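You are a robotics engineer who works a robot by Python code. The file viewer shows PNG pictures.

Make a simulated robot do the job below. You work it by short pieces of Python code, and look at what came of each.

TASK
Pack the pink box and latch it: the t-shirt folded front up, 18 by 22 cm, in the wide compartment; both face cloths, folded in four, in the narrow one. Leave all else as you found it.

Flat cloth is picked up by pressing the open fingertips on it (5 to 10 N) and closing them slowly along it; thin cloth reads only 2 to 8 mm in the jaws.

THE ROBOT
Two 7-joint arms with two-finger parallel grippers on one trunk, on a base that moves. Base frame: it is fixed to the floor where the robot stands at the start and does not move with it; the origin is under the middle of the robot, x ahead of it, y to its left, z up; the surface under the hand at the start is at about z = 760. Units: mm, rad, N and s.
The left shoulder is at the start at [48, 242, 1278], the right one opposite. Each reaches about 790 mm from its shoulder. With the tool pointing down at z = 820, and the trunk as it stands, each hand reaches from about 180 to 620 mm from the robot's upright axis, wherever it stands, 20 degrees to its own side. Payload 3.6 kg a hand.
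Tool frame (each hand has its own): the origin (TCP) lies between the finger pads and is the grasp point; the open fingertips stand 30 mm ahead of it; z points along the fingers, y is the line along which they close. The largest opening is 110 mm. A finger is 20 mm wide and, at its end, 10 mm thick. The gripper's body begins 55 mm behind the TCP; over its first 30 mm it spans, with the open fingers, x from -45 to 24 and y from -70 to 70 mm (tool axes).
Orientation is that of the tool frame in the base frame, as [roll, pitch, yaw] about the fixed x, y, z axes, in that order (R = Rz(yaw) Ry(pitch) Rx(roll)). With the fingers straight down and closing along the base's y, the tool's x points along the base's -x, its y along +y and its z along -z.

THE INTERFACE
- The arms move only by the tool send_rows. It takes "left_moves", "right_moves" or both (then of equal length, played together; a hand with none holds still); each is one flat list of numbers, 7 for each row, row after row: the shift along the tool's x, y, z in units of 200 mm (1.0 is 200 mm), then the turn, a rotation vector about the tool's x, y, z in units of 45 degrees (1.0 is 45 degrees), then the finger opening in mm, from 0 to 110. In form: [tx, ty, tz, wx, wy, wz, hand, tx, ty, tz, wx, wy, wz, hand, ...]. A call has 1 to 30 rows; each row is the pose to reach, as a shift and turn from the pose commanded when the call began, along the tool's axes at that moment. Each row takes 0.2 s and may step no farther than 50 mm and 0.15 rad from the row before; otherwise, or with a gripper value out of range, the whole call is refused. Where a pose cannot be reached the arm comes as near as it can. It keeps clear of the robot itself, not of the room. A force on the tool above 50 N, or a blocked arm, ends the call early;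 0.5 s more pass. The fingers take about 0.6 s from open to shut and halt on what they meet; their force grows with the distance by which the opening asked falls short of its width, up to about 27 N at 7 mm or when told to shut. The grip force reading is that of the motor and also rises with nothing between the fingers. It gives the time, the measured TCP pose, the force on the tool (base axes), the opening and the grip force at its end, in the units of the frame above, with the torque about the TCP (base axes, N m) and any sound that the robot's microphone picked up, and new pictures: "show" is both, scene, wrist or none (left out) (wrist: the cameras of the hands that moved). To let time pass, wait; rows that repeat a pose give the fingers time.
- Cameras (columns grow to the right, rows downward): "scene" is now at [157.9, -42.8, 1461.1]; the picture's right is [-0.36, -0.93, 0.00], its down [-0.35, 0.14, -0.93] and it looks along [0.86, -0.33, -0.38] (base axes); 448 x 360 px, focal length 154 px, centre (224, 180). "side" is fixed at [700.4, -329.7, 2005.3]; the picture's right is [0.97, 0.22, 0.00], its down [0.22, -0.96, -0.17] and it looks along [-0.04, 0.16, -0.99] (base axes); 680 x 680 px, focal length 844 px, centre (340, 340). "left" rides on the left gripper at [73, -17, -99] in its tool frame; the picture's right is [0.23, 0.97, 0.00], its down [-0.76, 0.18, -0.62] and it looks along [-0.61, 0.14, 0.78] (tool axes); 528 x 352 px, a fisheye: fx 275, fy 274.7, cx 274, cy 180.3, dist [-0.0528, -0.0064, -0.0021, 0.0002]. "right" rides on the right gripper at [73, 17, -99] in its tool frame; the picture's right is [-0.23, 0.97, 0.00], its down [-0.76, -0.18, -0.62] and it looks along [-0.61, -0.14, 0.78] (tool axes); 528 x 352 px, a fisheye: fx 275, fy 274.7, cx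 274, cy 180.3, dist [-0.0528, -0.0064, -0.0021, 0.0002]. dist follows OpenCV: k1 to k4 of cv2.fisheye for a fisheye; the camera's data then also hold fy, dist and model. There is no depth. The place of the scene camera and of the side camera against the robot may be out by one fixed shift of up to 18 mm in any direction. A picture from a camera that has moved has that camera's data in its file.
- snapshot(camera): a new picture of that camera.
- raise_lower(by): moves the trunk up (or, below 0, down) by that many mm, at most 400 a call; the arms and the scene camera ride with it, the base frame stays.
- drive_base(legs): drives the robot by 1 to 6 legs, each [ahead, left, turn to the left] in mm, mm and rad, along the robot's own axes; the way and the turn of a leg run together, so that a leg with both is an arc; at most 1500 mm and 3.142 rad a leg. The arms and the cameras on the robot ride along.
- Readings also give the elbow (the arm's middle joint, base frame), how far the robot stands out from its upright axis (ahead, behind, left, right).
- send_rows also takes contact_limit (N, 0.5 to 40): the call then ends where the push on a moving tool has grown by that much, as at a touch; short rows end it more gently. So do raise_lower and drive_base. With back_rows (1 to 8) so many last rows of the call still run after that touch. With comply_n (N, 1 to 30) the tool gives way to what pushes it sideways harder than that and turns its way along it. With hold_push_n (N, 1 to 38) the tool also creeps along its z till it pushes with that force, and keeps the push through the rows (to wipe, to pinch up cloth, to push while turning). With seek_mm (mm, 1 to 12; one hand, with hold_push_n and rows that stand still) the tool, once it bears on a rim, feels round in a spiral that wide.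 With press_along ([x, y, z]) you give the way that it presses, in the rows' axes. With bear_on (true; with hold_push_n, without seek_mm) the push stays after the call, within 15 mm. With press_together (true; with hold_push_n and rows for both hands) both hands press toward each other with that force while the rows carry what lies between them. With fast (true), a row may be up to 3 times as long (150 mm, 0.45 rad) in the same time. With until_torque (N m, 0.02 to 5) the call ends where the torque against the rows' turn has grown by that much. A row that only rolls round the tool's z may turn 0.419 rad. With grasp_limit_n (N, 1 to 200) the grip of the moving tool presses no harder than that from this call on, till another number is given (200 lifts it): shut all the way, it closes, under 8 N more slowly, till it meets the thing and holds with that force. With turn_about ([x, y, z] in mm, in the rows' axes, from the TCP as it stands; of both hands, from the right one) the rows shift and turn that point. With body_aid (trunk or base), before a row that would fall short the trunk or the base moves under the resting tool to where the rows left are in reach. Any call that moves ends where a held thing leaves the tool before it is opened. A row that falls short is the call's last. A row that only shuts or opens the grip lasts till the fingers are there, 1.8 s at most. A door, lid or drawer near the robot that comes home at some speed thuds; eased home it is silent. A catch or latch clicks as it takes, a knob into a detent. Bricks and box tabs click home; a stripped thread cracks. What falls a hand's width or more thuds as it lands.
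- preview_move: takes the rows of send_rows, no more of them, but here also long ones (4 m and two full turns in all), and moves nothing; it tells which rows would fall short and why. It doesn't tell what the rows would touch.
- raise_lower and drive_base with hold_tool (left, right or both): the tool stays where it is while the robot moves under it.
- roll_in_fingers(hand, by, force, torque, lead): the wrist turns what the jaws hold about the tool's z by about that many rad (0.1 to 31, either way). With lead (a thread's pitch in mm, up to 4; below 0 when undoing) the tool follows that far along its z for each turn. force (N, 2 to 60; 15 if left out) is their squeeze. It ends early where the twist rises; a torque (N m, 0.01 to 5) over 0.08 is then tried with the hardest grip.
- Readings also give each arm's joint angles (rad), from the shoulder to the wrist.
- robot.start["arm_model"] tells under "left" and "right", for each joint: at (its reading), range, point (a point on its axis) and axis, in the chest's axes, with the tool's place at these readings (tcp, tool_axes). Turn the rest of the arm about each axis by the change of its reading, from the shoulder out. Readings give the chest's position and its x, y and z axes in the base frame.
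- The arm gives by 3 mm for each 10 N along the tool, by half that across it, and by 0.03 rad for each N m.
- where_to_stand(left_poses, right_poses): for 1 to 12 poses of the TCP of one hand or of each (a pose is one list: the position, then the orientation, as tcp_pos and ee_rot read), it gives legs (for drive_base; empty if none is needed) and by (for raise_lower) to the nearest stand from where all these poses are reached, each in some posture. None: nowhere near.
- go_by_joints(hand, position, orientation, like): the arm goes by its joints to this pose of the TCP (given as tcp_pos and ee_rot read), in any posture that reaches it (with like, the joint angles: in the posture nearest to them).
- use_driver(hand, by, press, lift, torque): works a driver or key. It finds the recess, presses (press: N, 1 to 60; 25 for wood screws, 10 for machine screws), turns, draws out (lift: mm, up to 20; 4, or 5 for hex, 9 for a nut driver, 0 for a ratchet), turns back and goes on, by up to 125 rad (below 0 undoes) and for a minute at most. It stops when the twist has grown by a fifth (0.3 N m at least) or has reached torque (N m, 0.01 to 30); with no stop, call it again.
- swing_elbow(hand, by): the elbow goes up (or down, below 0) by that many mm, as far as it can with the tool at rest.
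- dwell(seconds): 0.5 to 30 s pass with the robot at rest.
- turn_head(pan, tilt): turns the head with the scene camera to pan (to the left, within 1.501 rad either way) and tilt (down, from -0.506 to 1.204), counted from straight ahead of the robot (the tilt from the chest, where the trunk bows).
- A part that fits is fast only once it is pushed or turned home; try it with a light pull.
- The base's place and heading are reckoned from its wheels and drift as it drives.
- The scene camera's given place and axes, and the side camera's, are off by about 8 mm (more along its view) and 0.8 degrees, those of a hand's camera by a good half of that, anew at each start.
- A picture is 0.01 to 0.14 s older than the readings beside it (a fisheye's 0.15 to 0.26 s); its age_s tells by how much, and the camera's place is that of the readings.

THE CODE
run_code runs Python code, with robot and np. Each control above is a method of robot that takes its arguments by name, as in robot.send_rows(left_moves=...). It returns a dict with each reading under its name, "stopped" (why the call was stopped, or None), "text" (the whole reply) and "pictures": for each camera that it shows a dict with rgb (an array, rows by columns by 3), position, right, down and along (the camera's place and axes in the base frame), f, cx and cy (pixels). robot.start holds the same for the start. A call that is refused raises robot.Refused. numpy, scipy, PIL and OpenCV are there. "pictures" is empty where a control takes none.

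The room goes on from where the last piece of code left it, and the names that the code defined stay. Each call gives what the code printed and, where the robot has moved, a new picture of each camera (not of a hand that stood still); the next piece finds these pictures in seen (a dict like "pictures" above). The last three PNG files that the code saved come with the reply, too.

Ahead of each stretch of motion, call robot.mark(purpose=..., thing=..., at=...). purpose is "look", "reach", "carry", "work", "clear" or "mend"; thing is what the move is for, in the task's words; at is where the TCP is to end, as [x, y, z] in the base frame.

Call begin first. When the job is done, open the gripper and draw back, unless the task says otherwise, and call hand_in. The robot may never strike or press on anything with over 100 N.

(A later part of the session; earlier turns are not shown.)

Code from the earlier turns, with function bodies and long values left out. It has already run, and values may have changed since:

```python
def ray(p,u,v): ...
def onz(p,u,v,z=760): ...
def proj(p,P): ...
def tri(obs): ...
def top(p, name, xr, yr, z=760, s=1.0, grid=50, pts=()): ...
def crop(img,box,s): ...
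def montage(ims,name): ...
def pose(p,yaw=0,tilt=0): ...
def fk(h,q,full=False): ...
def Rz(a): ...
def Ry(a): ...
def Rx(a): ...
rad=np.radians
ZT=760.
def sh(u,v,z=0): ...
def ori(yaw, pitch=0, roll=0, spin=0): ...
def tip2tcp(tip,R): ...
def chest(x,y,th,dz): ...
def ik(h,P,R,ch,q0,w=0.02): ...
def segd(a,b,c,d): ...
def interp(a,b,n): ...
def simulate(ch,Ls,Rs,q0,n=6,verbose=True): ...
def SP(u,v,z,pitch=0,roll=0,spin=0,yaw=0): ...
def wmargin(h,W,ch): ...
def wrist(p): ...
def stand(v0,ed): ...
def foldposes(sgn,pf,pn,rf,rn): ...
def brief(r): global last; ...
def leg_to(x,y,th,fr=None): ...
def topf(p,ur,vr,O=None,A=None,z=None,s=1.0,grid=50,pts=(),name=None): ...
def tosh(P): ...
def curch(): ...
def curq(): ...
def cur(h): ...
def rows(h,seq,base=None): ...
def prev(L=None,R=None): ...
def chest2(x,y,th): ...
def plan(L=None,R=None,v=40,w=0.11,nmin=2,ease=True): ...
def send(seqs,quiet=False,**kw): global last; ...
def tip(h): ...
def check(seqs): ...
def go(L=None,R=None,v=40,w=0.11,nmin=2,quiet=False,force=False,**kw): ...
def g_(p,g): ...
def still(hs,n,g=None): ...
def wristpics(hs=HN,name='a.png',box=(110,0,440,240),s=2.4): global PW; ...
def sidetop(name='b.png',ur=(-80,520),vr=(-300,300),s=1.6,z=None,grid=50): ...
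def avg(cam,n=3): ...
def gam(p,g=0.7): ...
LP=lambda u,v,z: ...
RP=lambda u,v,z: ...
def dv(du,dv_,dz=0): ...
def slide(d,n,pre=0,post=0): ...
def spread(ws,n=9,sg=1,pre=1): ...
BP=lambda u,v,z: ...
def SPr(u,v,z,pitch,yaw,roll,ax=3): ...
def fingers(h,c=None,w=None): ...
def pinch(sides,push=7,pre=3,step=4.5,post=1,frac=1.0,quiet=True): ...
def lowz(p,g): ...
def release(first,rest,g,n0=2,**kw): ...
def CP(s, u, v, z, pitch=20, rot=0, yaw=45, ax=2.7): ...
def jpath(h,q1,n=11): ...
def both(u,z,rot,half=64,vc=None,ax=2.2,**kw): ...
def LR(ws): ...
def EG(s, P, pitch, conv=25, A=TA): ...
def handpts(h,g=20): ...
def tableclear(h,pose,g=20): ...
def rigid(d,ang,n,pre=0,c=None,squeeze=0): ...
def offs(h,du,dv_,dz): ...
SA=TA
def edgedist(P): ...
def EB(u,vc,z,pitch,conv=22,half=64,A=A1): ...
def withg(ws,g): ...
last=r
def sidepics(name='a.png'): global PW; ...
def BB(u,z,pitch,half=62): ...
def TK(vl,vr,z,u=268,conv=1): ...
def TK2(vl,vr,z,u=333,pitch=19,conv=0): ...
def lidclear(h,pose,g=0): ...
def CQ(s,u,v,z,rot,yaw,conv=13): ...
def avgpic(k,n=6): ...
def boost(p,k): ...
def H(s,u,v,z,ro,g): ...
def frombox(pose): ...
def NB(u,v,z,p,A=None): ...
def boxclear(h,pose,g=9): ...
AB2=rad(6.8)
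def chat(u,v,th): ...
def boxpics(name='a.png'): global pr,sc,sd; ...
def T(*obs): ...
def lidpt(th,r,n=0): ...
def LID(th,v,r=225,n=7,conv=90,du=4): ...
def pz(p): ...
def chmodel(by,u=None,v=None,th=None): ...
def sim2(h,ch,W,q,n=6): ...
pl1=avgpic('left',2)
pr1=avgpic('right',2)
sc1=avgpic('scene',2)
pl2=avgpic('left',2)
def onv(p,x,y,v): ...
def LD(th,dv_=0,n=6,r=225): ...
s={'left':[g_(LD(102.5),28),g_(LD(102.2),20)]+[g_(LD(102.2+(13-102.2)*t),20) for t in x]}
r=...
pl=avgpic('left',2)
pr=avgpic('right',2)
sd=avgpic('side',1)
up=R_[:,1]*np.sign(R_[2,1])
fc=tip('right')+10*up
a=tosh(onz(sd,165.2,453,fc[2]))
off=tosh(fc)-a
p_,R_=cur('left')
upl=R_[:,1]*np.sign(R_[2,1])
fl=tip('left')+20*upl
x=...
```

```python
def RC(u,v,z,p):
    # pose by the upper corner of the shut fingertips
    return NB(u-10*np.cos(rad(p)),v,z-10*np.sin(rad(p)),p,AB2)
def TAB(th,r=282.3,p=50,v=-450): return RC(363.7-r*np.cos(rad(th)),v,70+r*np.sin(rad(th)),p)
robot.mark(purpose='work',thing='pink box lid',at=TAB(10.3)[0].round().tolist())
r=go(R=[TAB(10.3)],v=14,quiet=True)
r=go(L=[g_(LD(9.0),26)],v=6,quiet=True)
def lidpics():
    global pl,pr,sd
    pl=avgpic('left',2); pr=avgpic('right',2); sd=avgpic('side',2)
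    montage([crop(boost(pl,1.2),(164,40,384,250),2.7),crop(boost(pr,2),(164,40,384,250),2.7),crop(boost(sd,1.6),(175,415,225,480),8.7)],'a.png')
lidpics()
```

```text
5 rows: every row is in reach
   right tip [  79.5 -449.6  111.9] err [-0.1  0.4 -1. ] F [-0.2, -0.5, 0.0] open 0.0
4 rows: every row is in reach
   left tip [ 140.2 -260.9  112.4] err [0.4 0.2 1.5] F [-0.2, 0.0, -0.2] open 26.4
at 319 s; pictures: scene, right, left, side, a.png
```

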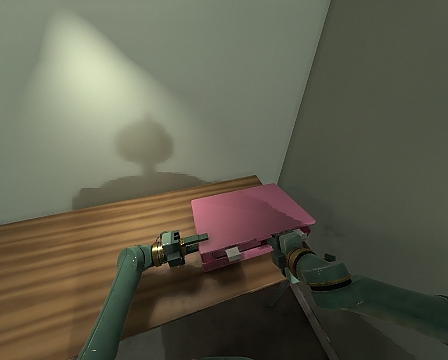

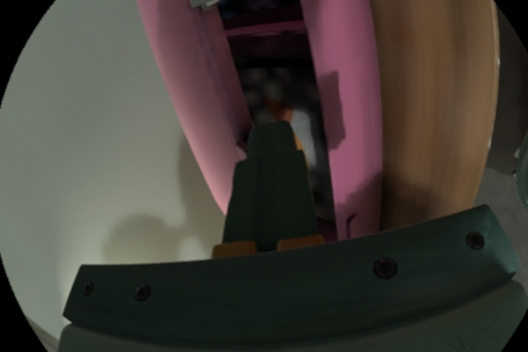

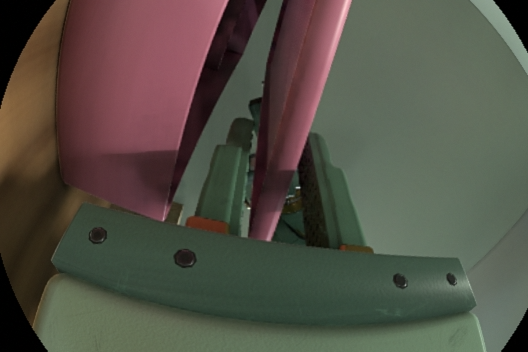

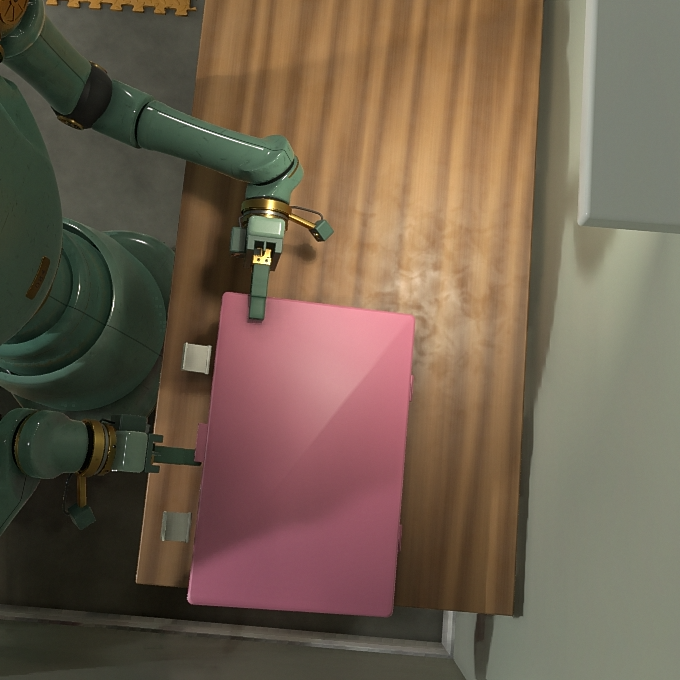

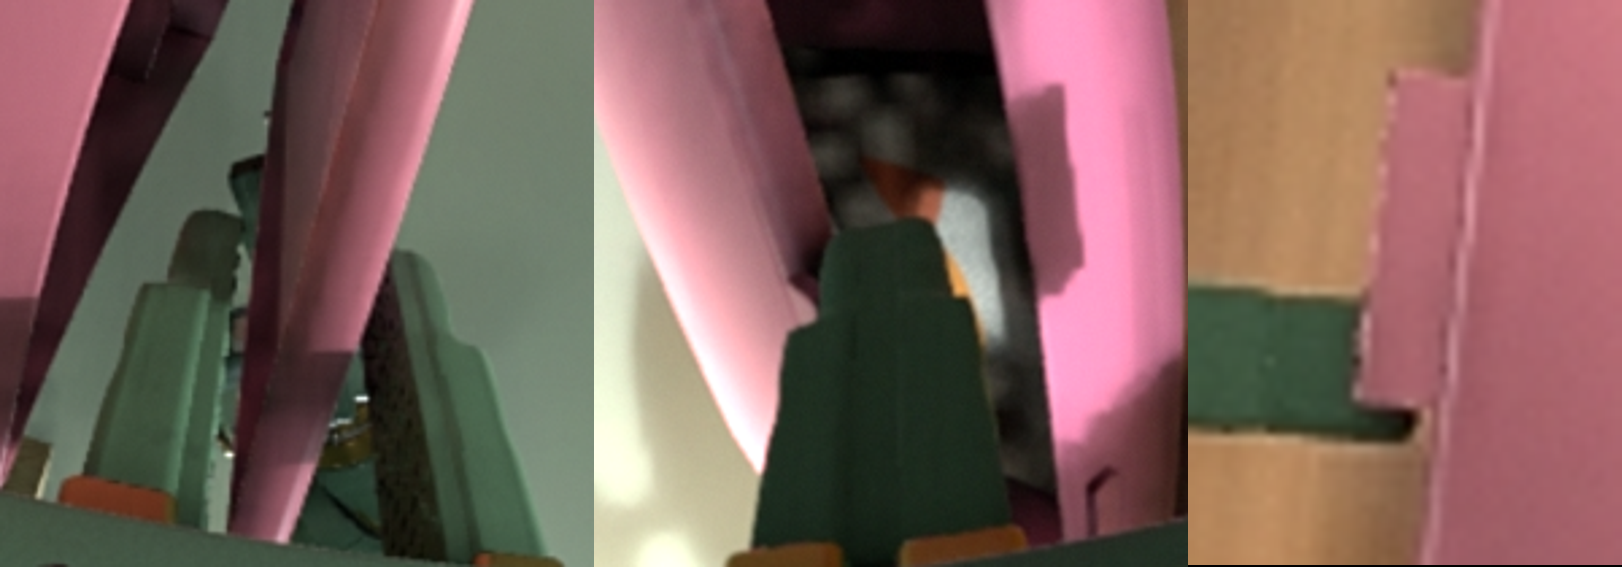

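```python
def HOLD(z,g=80): return g_(EG(1,sh(188,-410,z),0,22,AB2),g)
r=go(L=[g_(LD(9.4,48),30)],v=20,quiet=True)
sl=plan([g_(EG(1,sh(160,-235,160),48,62,AB2),50),g_(EG(1,sh(182,-345,145),16,35,AB2),72),HOLD(100)],None,v=32,w=0.125)['left']
n=len(sl); print(n)
th=np.interp(np.linspace(0,1,n+1)[1:],[0,.1,.55,.7,.88,1],[10.3,9.4,2.6,1.1,-0.2,-2.2]); rr=np.interp(np.linspace(0,1,n+1)[1:],[0,.88,1],[282.3,282.8,288])
s={'left':sl,'right':[g_(TAB(t,r_),0) for t,r_ in zip(th,rr)]}
print([round(float(lowz(a,a[2]))) for a in sl])
sim2('left',curch(),[sl[n//3],sl[2*n//3],sl[-1]],curq()['left']); sim2('right',curch(),[s['right'][-1]],curq()['right'])
if check(s):
    r=send(s); print(r['text'])
pl=avgpic('left',2); pr=avgpic('right',2); sd=avgpic('side',2)
montage([crop(boost(pl,1.2),(0,0,528,300),1.5),crop(boost(pr,1.8),(0,0,528,300),1.5)],'a.png')
crop(boost(sd,1.1),(100,300,300,600),3).save('b.png')
```

```text
3 rows: every row is in reach
   left tip [ 139.7 -212.2  110.7] err [-0.4  0.9 -1.9] F [0.7, 0.1, -0.5] open 28.9
17
[92, 100, 108, 116, 122, 127, 128, 127, 125, 124, 124, 125, 127, 124, 116, 106, 96]
    l err 0 [-0.02  0.16 -0.01  2.17  1.52 -1.25 -1.56] elb [-160.   84.  118.] wr [ 93. -23. 209.]
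    l err 0 [ 0.41 -0.13 -0.32  2.02  0.99 -1.99 -0.29] elb [-67. -50. 136.] wr [ 122. -186.  307.]
    l err 0 [ 0.76 -0.37 -0.32  1.32  0.95 -2.17 -0.01] elb [ -10. -142.  207.] wr [ 190. -328.  304.]
    r err 0 [ 0.52  0.87 -1.21  2.26  0.22 -1.3  -0.02] elb [-280. -669.  224.] wr [ -99. -446.  193.]
17 rows: every row is in reach
t 323.5 stopped None
 l pos [625.1, -282.5, 888.7] rot [3.142, 0.382, 1.69] F [-0.4, 0.1, -0.4] open 80.1 gf 0.1 q [ 0.84 -0.21 -0.54  1.31  1.14 -2.08  0.12] elb [422. -20. 973.]
 r pos [491.9, -352.6, 829.9] rot [-2.267, 0.001, -1.452] F [-0.5, 0.3, -0.5] open 0.0 gf 21.4 q [ 0.52  0.87 -1.2   2.26  0.22 -1.3  -0.03] elb [ 197. -618.  983.]
 base [115.8, -132.1, -0.166] chest [165.4, -142.2, 1188.8] out [585.0, 291.0, 305.0, 533.0]
 left joints allow a turn about the tool's z of: [3.142, -0.873]
 right joints allow a turn about the tool's z of: [3.491, -4.014]
   left tip [ 189.3 -410.9  100.9] err [ 1.4 -0.7  0.9] F [-0.4, 0.1, -0.4] open 80.1
   right tip [  70.8 -450.6   50.7] err [ 1.3 -0.5 -0.7] F [-0.5, 0.3, -0.5] open 0.0
t: 323.5
left_tcp_pos: [625.1, -282.5, 888.7]
left_ee_rot: [3.142, 0.382, 1.69]
left_force: [-0.4, 0.1, -0.4]
left_moment: [-0.01, -0.01, 0.02]
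left_opening: 80.1
left_gripper_force: 0.1
left_joint angles: [0.841, -0.211, -0.538, 1.311, 1.145, -2.084, 0.119]
left_elbow: [422.5, -20.4, 973.0]
right_tcp_pos: [491.9, -352.6, 829.9]
right_ee_rot: [-2.267, 0.001, -1.452]
right_force: [-0.5, 0.3, -0.5]
right_moment: [0.0, -0.02, 0.01]
right_opening: 0.0
right_gripper_force: 21.4
right_joint angles: [0.522, 0.867, -1.201, 2.26, 0.218, -1.3, -0.028]
right_elbow: [197.1, -618.0, 983.3]
left joints allow a turn about the tool's z of: [3.142, -0.873]
right joints allow a turn about the tool's z of: [3.491, -4.014]
trunk travel left (down, up): [-303.0, 461.0]
robot x, y, heading: [115.8, -132.1, -0.166]
stands out: [585.0, 291.0, 305.0, 533.0]
chest position: [165.4, -142.2, 1188.8]
chest axes: [[0.9759, -0.1626, -0.1456], [0.1643, 0.9864, 0.0], [0.1436, -0.0239, 0.9893]]
head pan, tilt: [-0.002, 0.7]
at 323 s; pictures: scene, right, left, side, a.png, b.png
```

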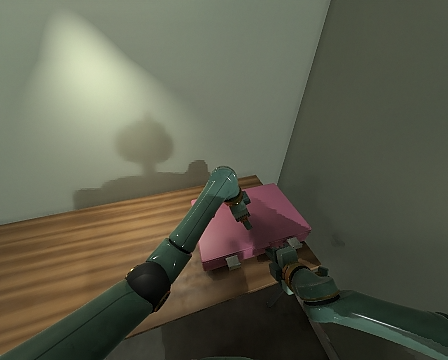

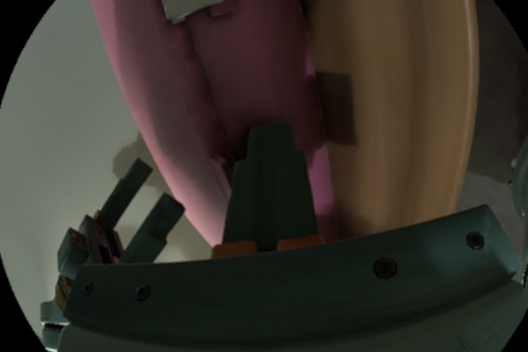

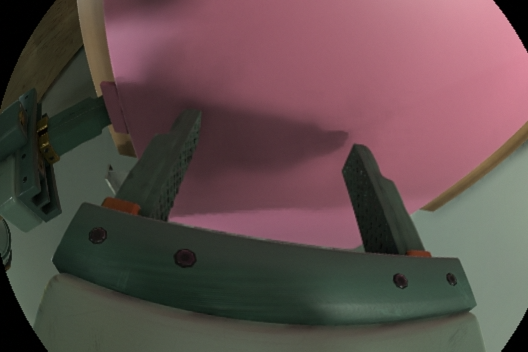

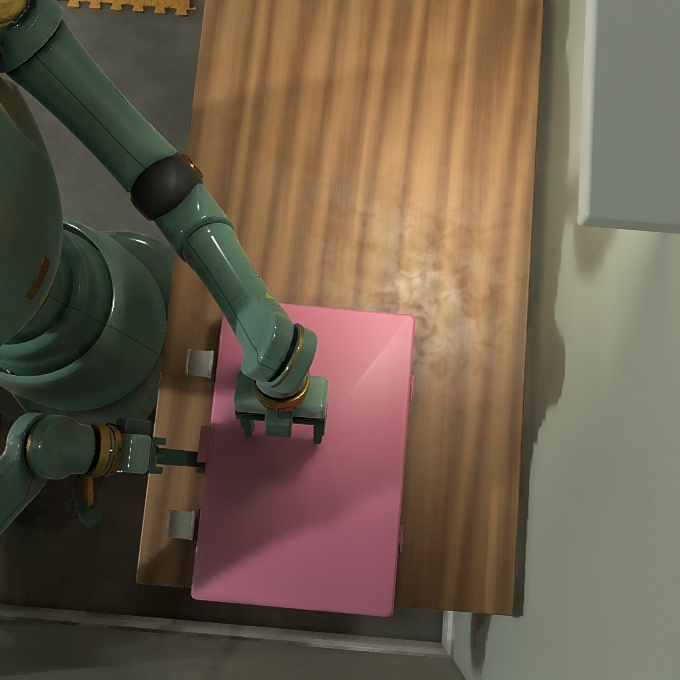

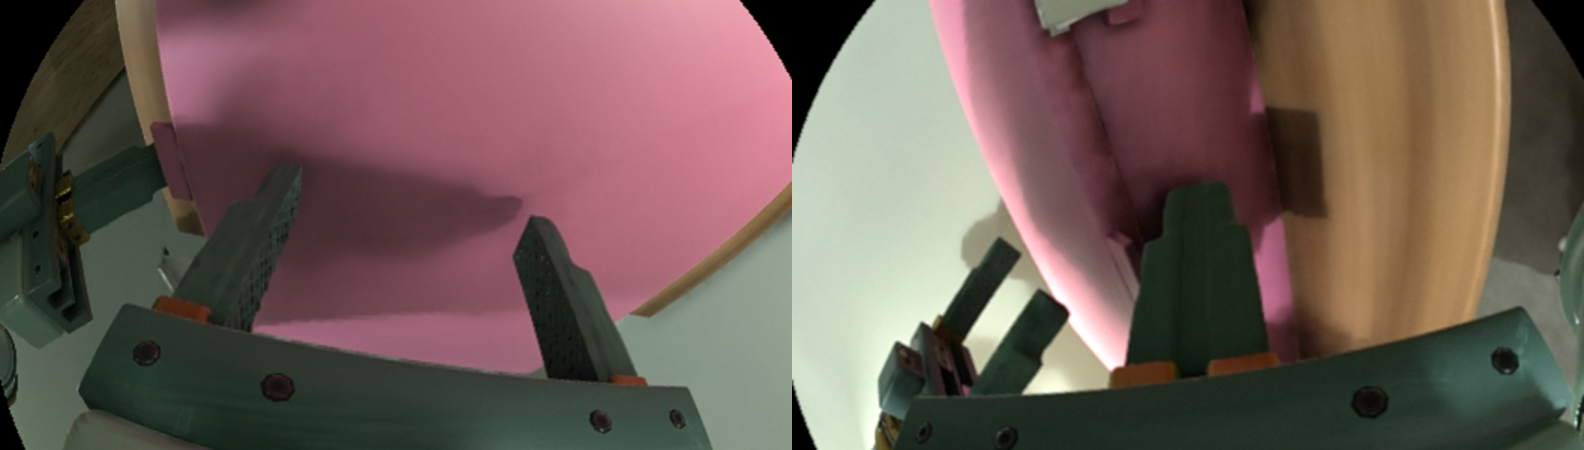

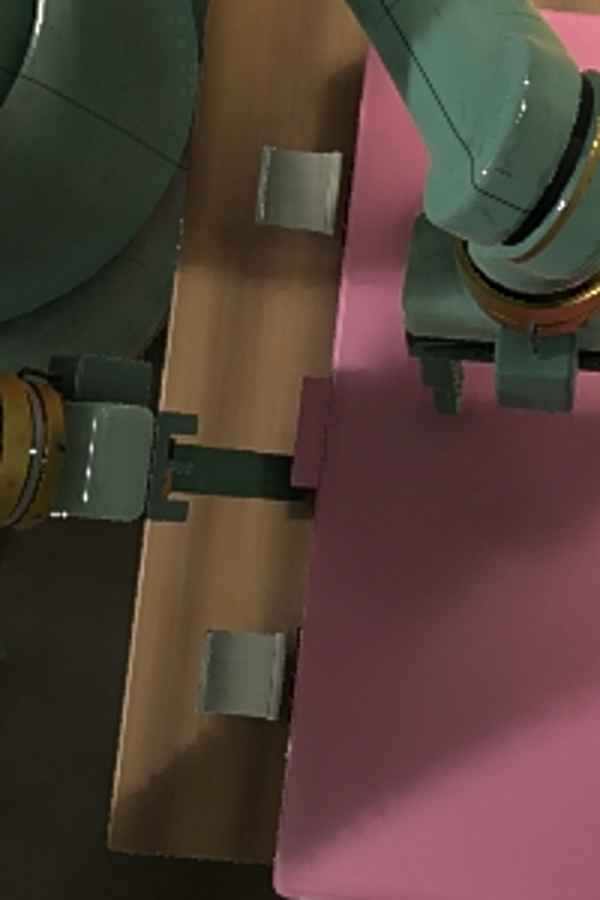

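```python
pr=avgpic('right',4); pl=avgpic('left',3); sc=avgpic('scene',3)
montage([crop(boost(pr,2.4),(140,0,260,60),7),crop(boost(pl,1.5),(90,150,140,205),8),crop(boost(sc,1.8),(215,245,255,280),11)],'a.png')
for n,(x,y,z) in dict(l_root=(211.7,364,75),l_root_in=(213.4,364,75),l_end=(185.3,362,80),l_a=(200,349.5,77),l_b=(198,377,77),r_root=(193.3,525.3,75),r_end=(167,523.7,80),r_a=(181,510.5,77),r_b=(179,538.7,77),skirt=(209,444,80),skirt_r=(200,525,80),skirt_l=(216.6,364,80)).items():
    print(n,(tosh(onz(sd,x,y,ZT+z))+off).round(1))
for v in (-517,-523): print(v,[onv(pr,x,y,v)[[0,2]].round(1) for x,y in ((176,20),(222,2),(211,15),(231,13),(186,22))])
print([onv(pr,x,y,-456)[[0,2]].round(1) for x,y in ((211,159),(222,163),(229,154))])
```

```text
l_root [  78.  -317.2   75. ]
l_root_in [  80.4 -317.    75. ]
l_end [  41.9 -318.2   80. ]
l_a [  59.8 -298.5   77. ]
l_b [  61.3 -337.3   77. ]
r_root [  77.2 -538.8   75. ]
r_end [  42.4 -539.4   80. ]
r_a [  58.7 -520.6   77. ]
r_b [  60.3 -557.9   77. ]
skirt [  87.2 -428.3   80. ]
skirt_r [  87.  -537.3   80. ]
skirt_l [  85.7 -317.3   80. ]
-517 [array([-105. ,  144.8]), array([-93.7, 151.9]), array([-164.3,  184.3]), array([-316.9,  286.6]), array([-143.3,  162.4])]
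-523 [array([ -7.1, 109.1]), array([-12.8, 105.5]), array([23., 89.]), array([100.5,  37.1]), array([ 12.4, 100.1])]
[array([81. , 85.4]), array([71.5, 84. ]), array([75.3, 77.3])]
at 323 s; pictures: a.png
```

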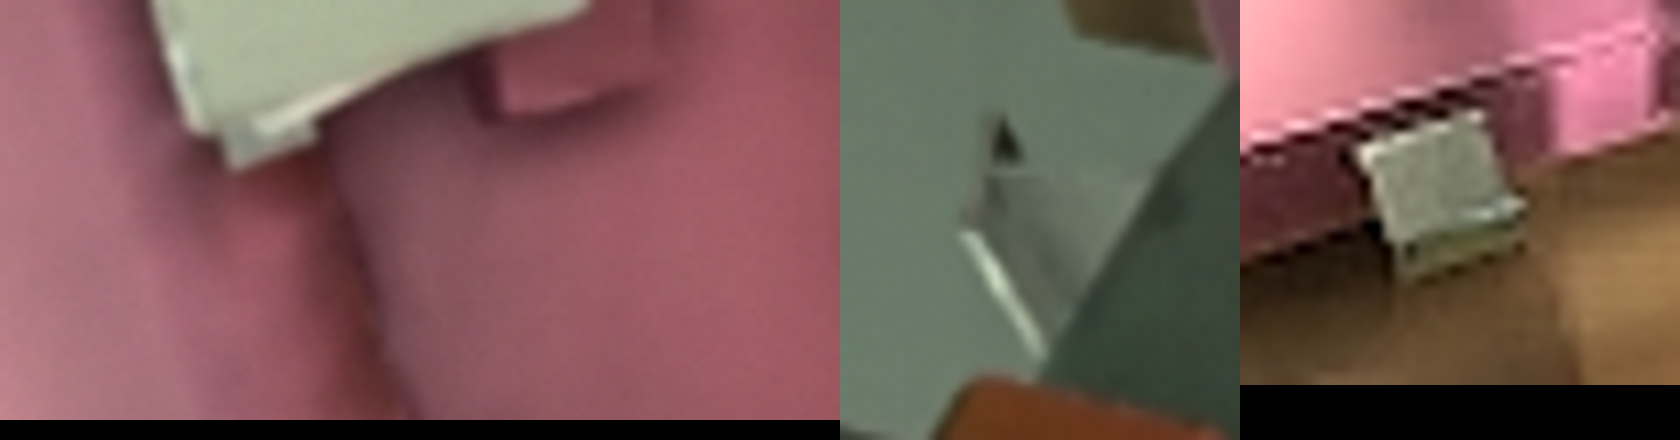

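```python
robot.mark(purpose='work',thing='pink box lid',at=HOLD(87)[0].round().tolist())
down=(cur('left')[1].T@np.array([0,0,-1.0])).round(4).tolist()
r=send({'left':[HOLD(94),HOLD(91)]+[HOLD(91)]*5},quiet=True,hold_push_n=24,bear_on=True,press_along=down)
print(r['left_moment'],r.get('sound'))
robot.mark(purpose='reach',thing='right latch of the pink box',at=NB(62,-540,96,32,AB2)[0].round().tolist())
Rw=[NB(50,-453,60,48,AB2),NB(44,-472,88,43,AB2),NB(48,-503,105,37,AB2),NB(62,-540,98,32,AB2)]
sim2('right',curch(),Rw,curq()['right'])
r=go(R=Rw,v=20,quiet=True); print(tosh(np.array(last['right_elbow'])),r['left_force'])
def latchpics(box=(150,490,230,560)):
    global pr,sd,sc
    pr=avgpic('right',3); sd=avgpic('side',2); sc=avgpic('scene',2)
    montage([crop(boost(pr,2),(170,50,370,200),4.5),crop(boost(sd,1.6),box,8.5)],'a.png')
latchpics()
```

```text
left tip [ 187.6 -411.2   86.3] err [-0.3 -0.7 -4.9] F [-1.7, 2.9, 23.1] open 80.1
[0.05, 0.21, -0.01] None
    r err 0 [ 0.51  0.91 -1.19  2.33  0.28 -1.36 -0.02] elb [-291. -676.  233.] wr [-113. -449.  207.]
    r err 0 [ 0.59  0.99 -1.14  2.42  0.55 -1.45 -0.05] elb [-286. -694.  258.] wr [-106. -468.  249.]
    r err 0 [ 0.71  1.07 -1.09  2.4   0.85 -1.46 -0.14] elb [-282. -711.  289.] wr [ -84. -500.  281.]
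    r err 0 [ 0.79  1.1  -1.07  2.28  1.03 -1.38 -0.29] elb [-279. -719.  305.] wr [ -55. -537.  285.]
8 rows: every row is in reach
   right tip [  62.1 -540.8   97.8] err [ 0.1 -0.8 -0.2] F [0.6, -0.3, -0.6] open 0.0
[-281.18  -719.722  301.4  ] [-2.0, 1.2, 23.2]
at 327 s; pictures: scene, right, left, side, a.png
```

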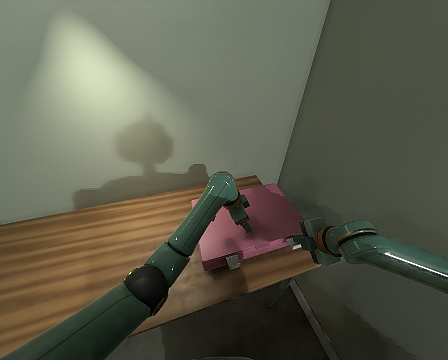

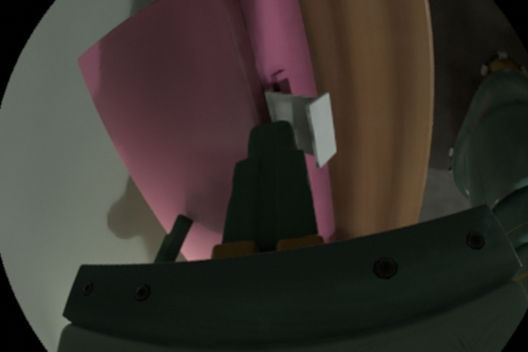

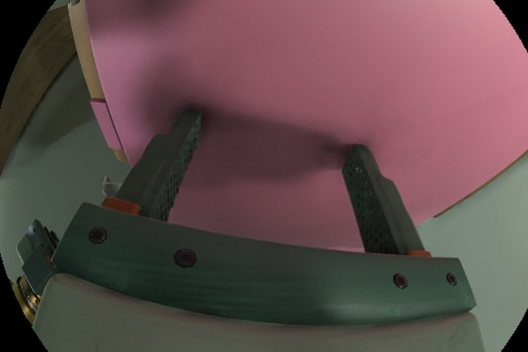

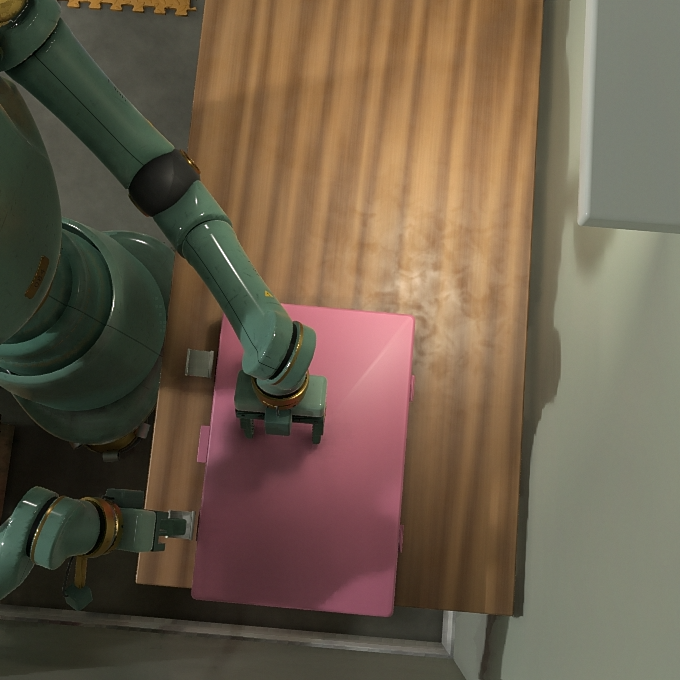

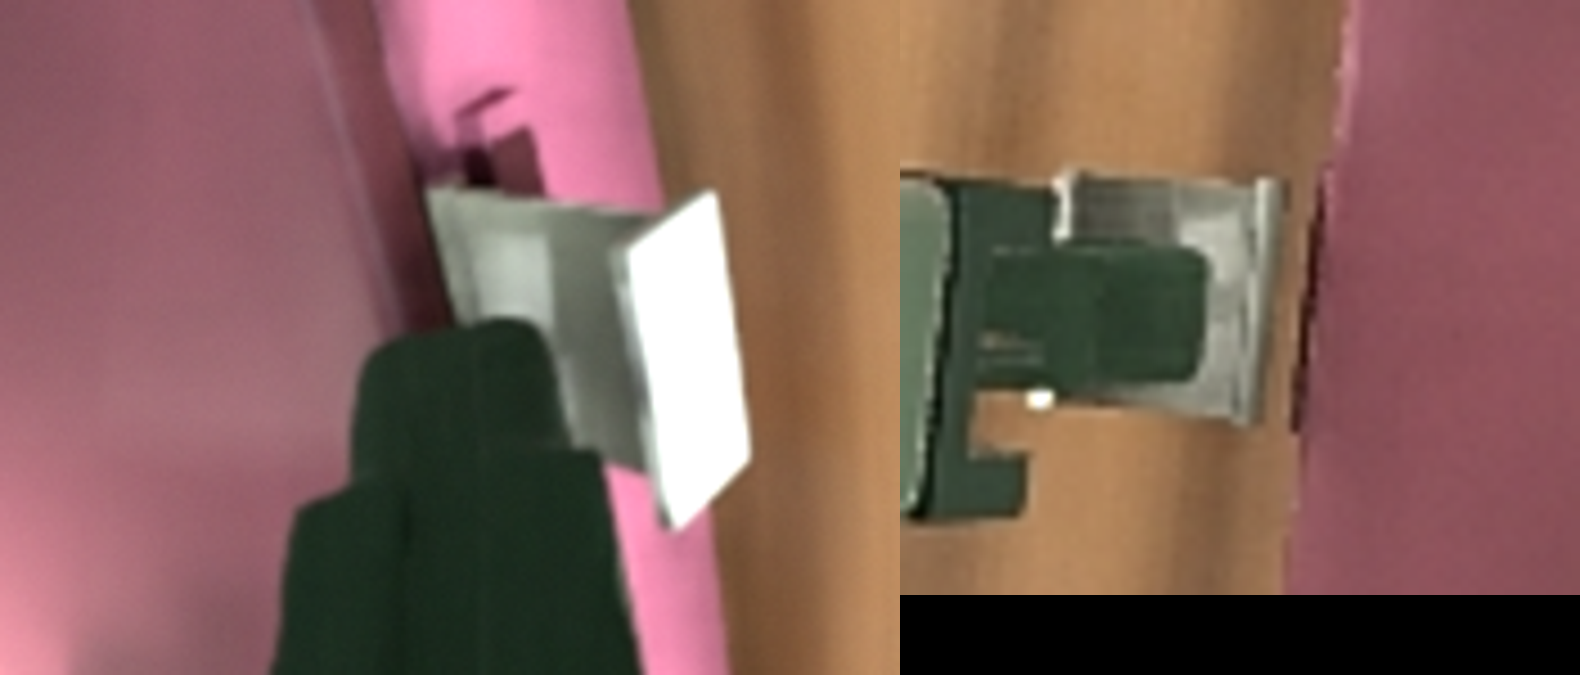

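```python
def onu(p,x,y,u):
    o=tosh(np.array(p['position'])); d=Rz(-SA)@ray(p,x,y); return o+d*(u-o[0])/d[0]
p_,R_=cur('right'); print('finger corners px',[np.round(proj(pr,tip('right')+10*R_[:,0]+s_*10*R_[:,1]),1) for s_ in (-1,0,1)])
print([onu(pr,x,y,u).round(1) for x,y,u in ((265.5,92,79),(308,106,43),(329,92,42),(319,167,43),(337,152,42),(272,77,80),(284,70,84))])
print([onv(pr,x,y,v).round(1) for x,y,v in ((265.5,92,-560),(308,106,-560),(329,92,-560),(319,167,-521),(337,152,-521))])
up=R_[:,1]*np.sign(R_[2,1]); fc=tip('right')+10*up; print('off',(tosh(fc)-tosh(onz(sd,186.2,527.3,fc[2]))).round(1))
```

```text
finger corners px [array([250.3, 127.3]), array([268.7, 123.3]), array([287.5, 119.5])]
[array([  79. , -557.8,   71.8]), array([  43. , -556. ,   86.7]), array([  42. , -553.2,   61.1]), array([  43. , -517.9,   88. ]), array([  42. , -512.1,   63.4]), array([  80. , -563.4,   59.9]), array([  84. , -560.9,   38.6])]
[array([  74.9, -560. ,   76.9]), array([  38.3, -560. ,   94.6]), array([  34.5, -560. ,   77.1]), array([  40.9, -521. ,   91.6]), array([  36.2, -521. ,   75.5])]
off [ 11.1 -10.9  -0. ]
at 327 s; pictures: none, as the robot has not moved
```

```python
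def latchpath(Hu,Hz,v,p=32,over=3.5,conv=0):
    out=[]
    for ph,a in ((0,12.5),(16,15),(32,17),(46,18.5),(60,20.5),(72,22.5),(82,24),(90,25)):
        f=rad(ph); b=1.5+9*abs(np.sin(f-rad(p))); out.append((Hu-a*np.cos(f)-b*np.sin(f),Hz-a*np.sin(f)+b*np.cos(f)))
    out=[(out[0][0],out[0][1]+8)]+out+[(out[-1][0]+over,out[-1][1])]
    print(np.round(out,1).tolist())
    return [g_(EG(-1,sh(u,v,z),p,conv,AB2),0) for u,z in out]
s={'right':latchpath(76,75.5,-540)}
robot.mark(purpose='work',thing='right latch of the pink box',at=s['right'][-1][0].round().tolist())
if check(s):
    r=send(s,quiet=True,contact_limit=22); print(r['text'])
latchpics()
```

```text
[[63.5, 89.8], [63.5, 81.8], [60.5, 75.2], [60.8, 67.8], [60.5, 64.7], [60.8, 60.6], [62.1, 56.4], [64.3, 52.9], [66.9, 50.5], [70.4, 50.5]]
10 rows: every row is in reach
   right tip [  65.8 -540.1   51.5] err [-4.4 -0.7  1.1] F [-11.1, -2.5, 8.0] open 0.0
t: 329.9
left_tcp_pos: [623.6, -282.4, 873.9]
left_ee_rot: [3.138, 0.403, 1.692]
left_force: [4.4, 1.9, 21.3]
left_still pressing with: 24
left_moment: [-0.04, 0.22, 0.02]
left_opening: 80.1
left_gripper_force: 0.0
left_joint angles: [0.819, -0.194, -0.546, 1.293, 1.117, -1.998, 0.058]
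left_elbow: [416.3, -16.6, 965.1]
right_tcp_pos: [506.9, -441.0, 837.0]
right_ee_rot: [-2.587, 0.0, -1.45]
right_force: [-11.1, -2.5, 8.0]
right_moment: [0.0, 0.04, -0.04]
right_opening: 0.0
right_gripper_force: 20.8
right_joint angles: [0.707, 1.047, -1.089, 2.171, 0.895, -1.281, -0.347]
right_elbow: [204.1, -654.4, 1044.1]
right joints allow a turn about the tool's z of: [4.189, -3.316]
trunk travel left (down, up): [-303.0, 461.0]
robot x, y, heading: [115.6, -132.1, -0.166]
stands out: [584.0, 291.0, 305.0, 570.0]
chest position: [161.2, -141.6, 1189.9]
chest axes: [[0.9762, -0.1633, -0.1427], [0.165, 0.9863, -0.0001], [0.1407, -0.0235, 0.9898]]
head pan, tilt: [-0.002, 0.7]
heard: click
at 330 s; pictures: scene, right, side, a.png
```

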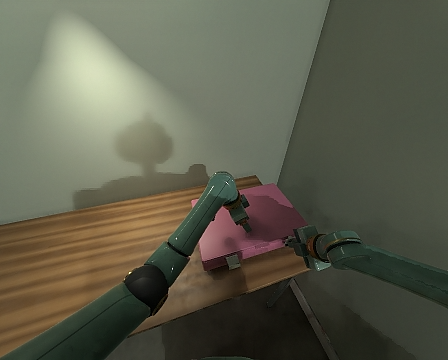

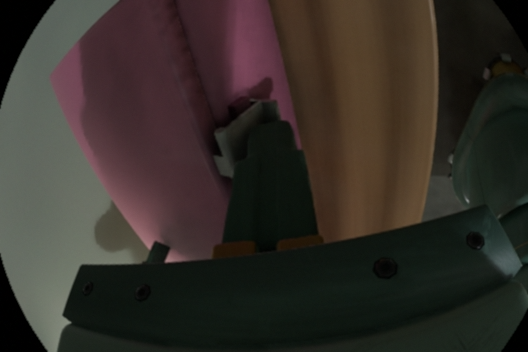

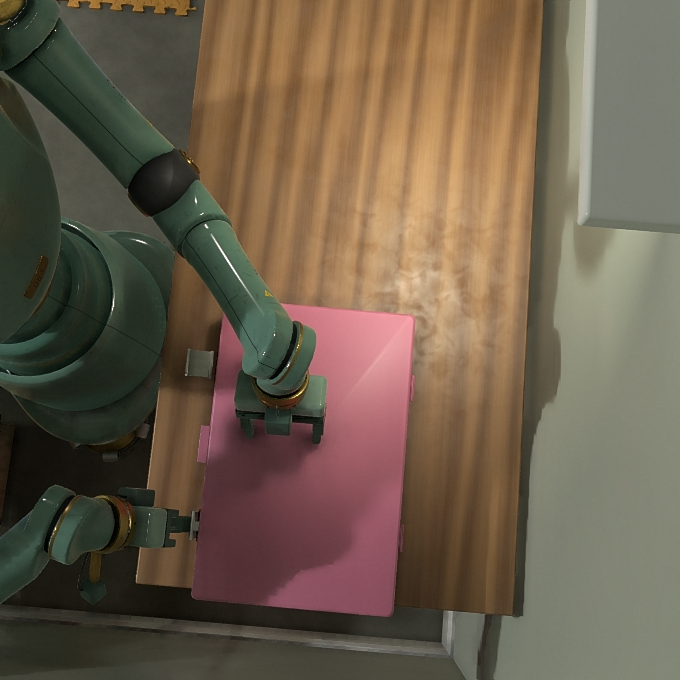

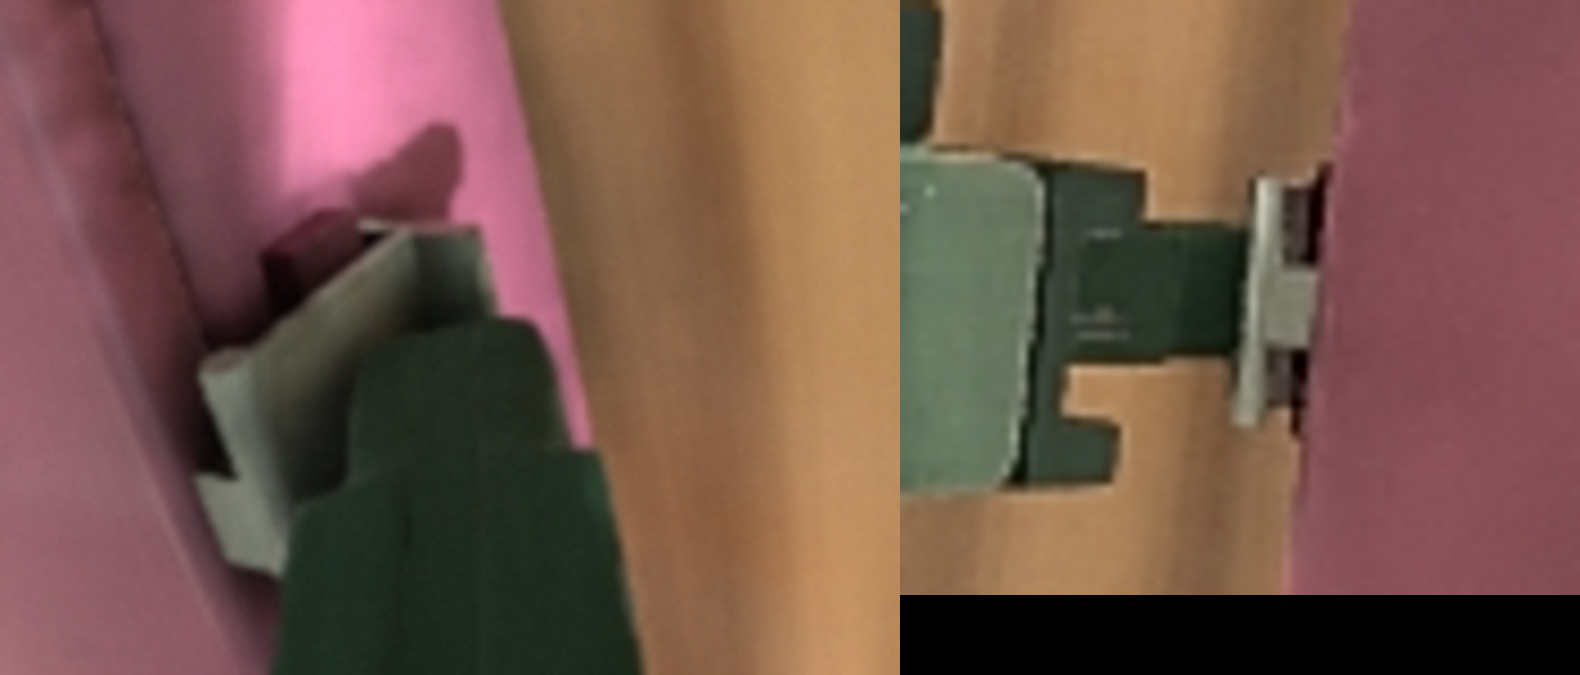

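```python
robot.mark(purpose='reach',thing='left latch of the pink box',at=NB(66,-320,97,32,AB2)[0].round().tolist())
Rw=[NB(50,-533,62,32,AB2),NB(46,-440,86,32,AB2),NB(54,-362,105,32,AB2),NB(66,-320,98,32,AB2)]
sim2('right',curch(),Rw,curq()['right'])
r=go(R=Rw,v=26,quiet=True); print(tosh(np.array(last['right_elbow'])),r['left_force'])
latchpics((165,330,245,400))
p_,R_=cur('right'); up=R_[:,1]*np.sign(R_[2,1]); fc=tip('right')+10*up; print(tosh(fc))
```

```text
r err 0 [ 0.69  1.08 -1.09  2.24  0.88 -1.31 -0.3 ] elb [-289. -711.  289.] wr [ -66. -530.  249.]
    r err 0 [ 0.72  0.82 -1.14  2.37  0.93 -1.77  0.01] elb [-237. -671.  239.] wr [ -70. -437.  273.]
    r err 0 [ 0.76  0.52 -1.2   2.35  1.04 -2.14  0.26] elb [-180. -608.  202.] wr [ -62. -359.  292.]
    r err 0 [ 0.76  0.37 -1.25  2.25  1.02 -2.21  0.31] elb [-157. -568.  188.] wr [ -51. -317.  285.]
11 rows: every row is in reach
   right tip [  71.7 -318.8   94.8] err [ 5.5  2.  -3.2] F [-0.5, -0.2, -0.9] open 0.0
[-153.591 -569.787  188.9  ] [-0.4, 1.8, 22.9]
[  80.198 -319.069  100.084]
at 333 s; pictures: scene, right, side, a.png
```

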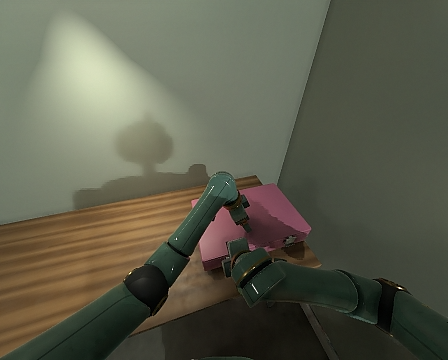

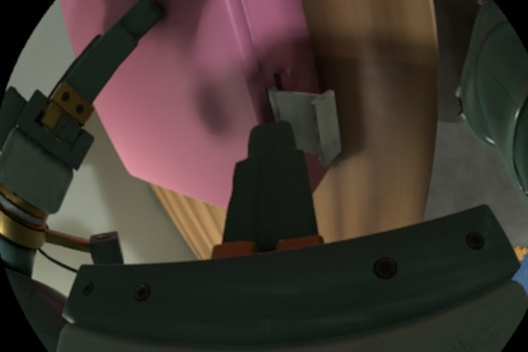

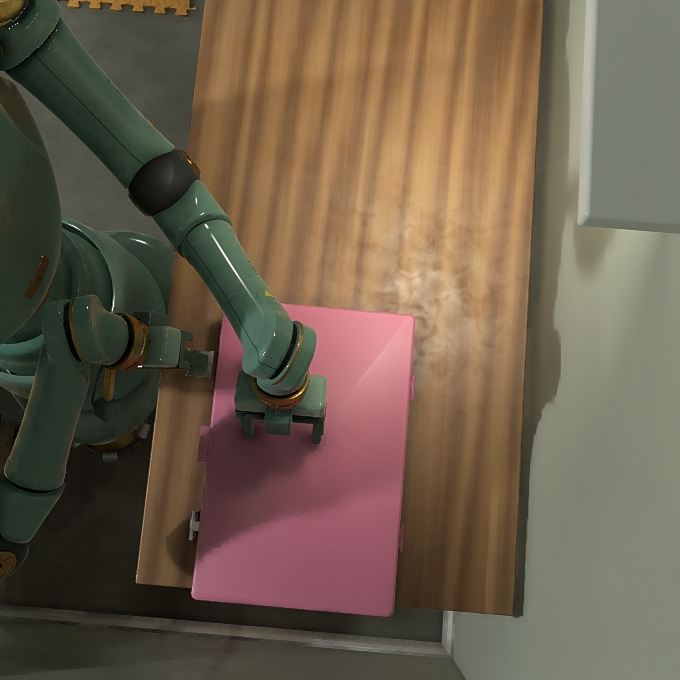

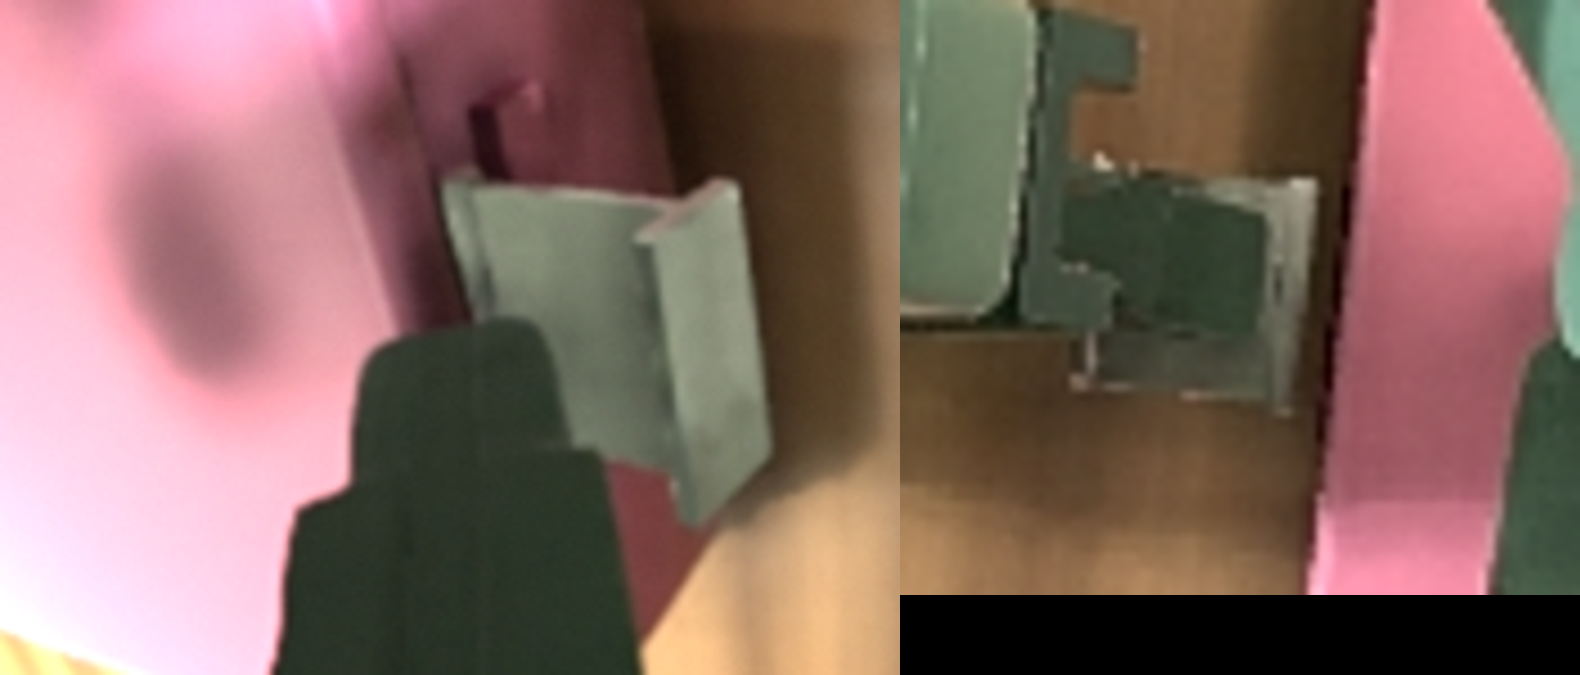

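```python
s={'right':latchpath(82.5,75.5,-321)}
robot.mark(purpose='work',thing='left latch of the pink box',at=s['right'][-1][0].round().tolist())
if check(s):
    r=send(s,quiet=True,contact_limit=22); print(r['text'][-120:])
latchpics((165,330,245,400))
```

```text
[[70.0, 89.8], [70.0, 81.8], [67.0, 75.2], [67.3, 67.8], [67.0, 64.7], [67.3, 60.6], [68.6, 56.4], [70.8, 52.9], [73.4, 50.5], [76.9, 50.5]]
10 rows: every row is in reach
   right tip [  71.  -323.2   52.4] err [-5.5 -2.9  1.9] F [-14.0, -2.4, 9.1] open 0.0
.9763, -0.163, -0.1423], [0.1647, 0.9864, 0.0002], [0.1403, -0.0236, 0.9898]]
head pan, tilt: [-0.002, 0.7]
heard: click
at 336 s; pictures: scene, right, side, a.png
```

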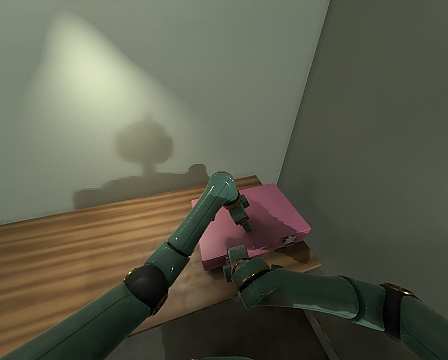

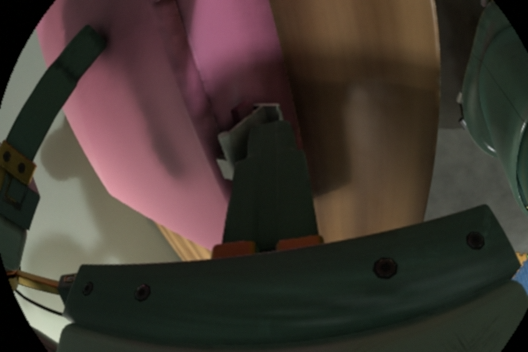

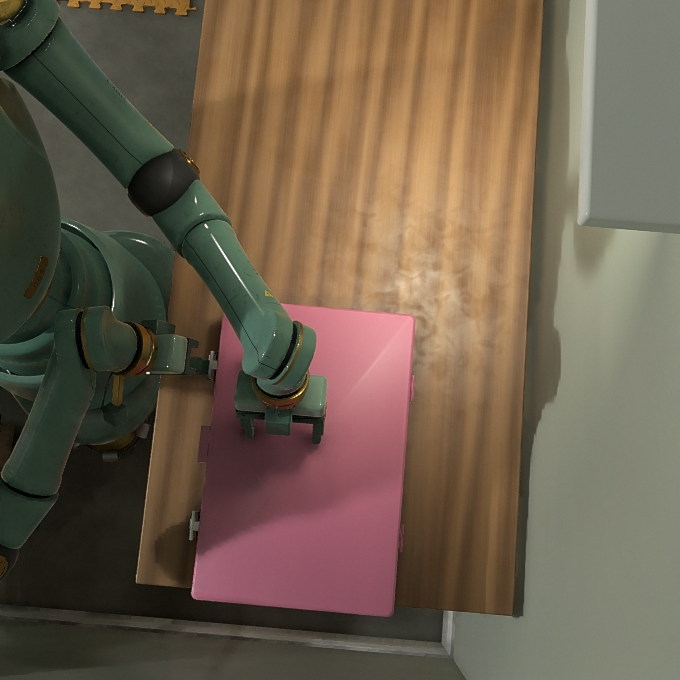

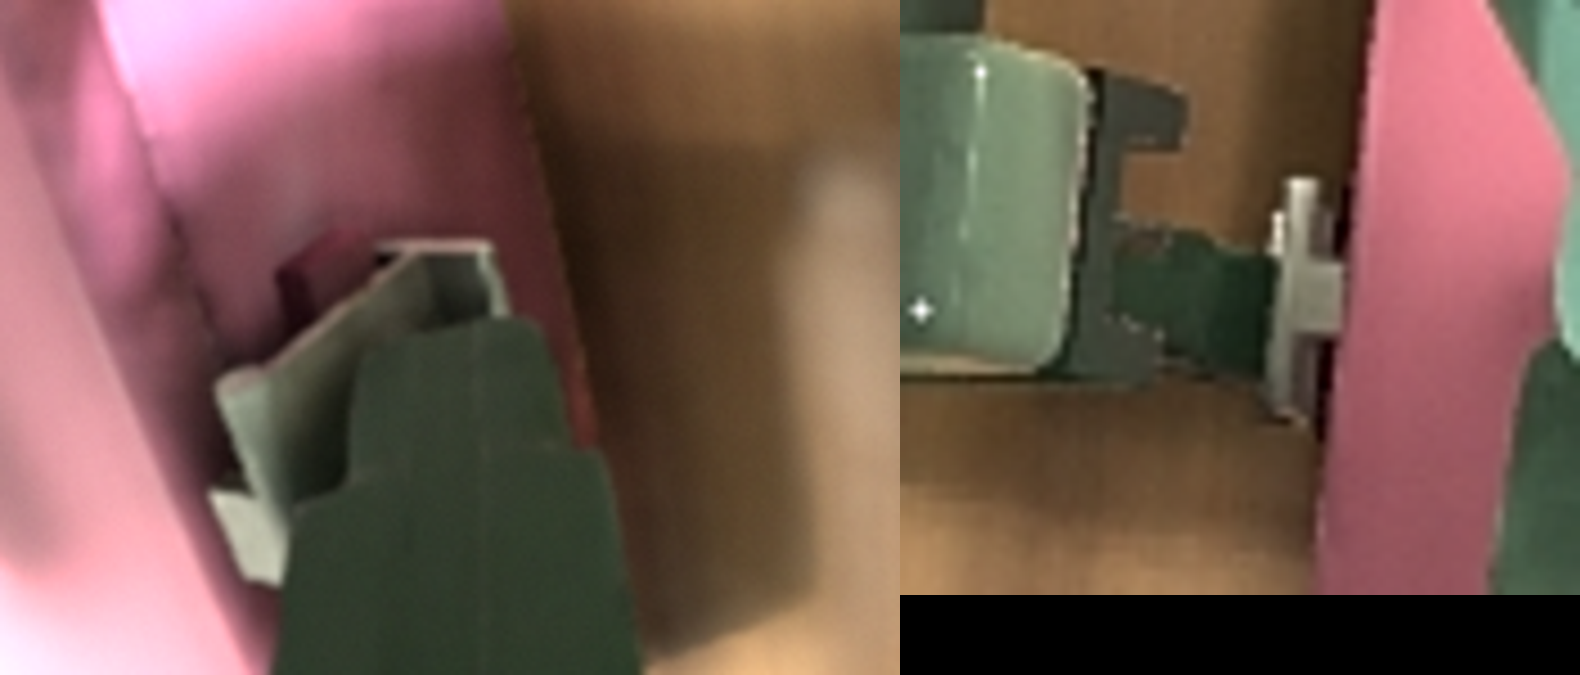

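```python
robot.mark(purpose='work',thing='pink box lid',at=TAB(1.7)[0].round().tolist())
Lw=[HOLD(125),g_(EG(1,sh(190,-290,165),6,20,AB2),80),g_(EG(1,sh(195,-140,185),14,14,AB2-rad(8)),80)]
Rw=[NB(50,-328,56,34,AB2),NB(45,-400,53,43,AB2),NB(56,-440,53,50,AB2)]
r=go(Lw,Rw,v=28,quiet=True)
pr0=avgpic('right',2); sd0=avgpic('side',2); sc0=avgpic('scene',2)
s={'right':[g_(TAB(-1.5,285,v=-442),0),g_(TAB(-0.2,282.6,v=-442),0),g_(TAB(0.5,282.6,v=-442),0),g_(TAB(1.1,282.6,v=-442),0),g_(TAB(1.6,282.6,v=-442),0)]}
r=send(s,quiet=True,contact_limit=6); print(r['text'][-60:])
pr=avgpic('right',3); pl=avgpic('left',2); sd=avgpic('side',2)
montage([crop(boost(pr0,2),(150,0,400,260),3),crop(boost(pr,2),(150,0,400,260),3)],'a.png')
montage([crop(boost(sd0,1.5),(170,330,250,560),4),crop(boost(sd,1.5),(170,330,250,560),4),crop(boost(sc0,1.8),(195,220,315,285),8)],'b.png')
```

```text
13 rows: every row is in reach
   left tip [ 194.5 -140.4  175.6] err [-0.3 -0.8 -9.2] F [-0.5, -0.4, 1.0] open 80.1
   right tip [  63.4 -439.8   52.2] err [ 7.4  1.2 -0.7] F [-0.2, 0.5, 0.0] open 0.0
   right tip [  74.5 -442.1   67.6] err [-0.3 -0.2 -2.6] F [-0.8, 0.8, -3.5] open 0.0
0], [0.1441, -0.0241, 0.9893]]
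head pan, tilt: [-0.002, 0.7]
at 341 s; pictures: scene, right, left, side, a.png, b.png
```

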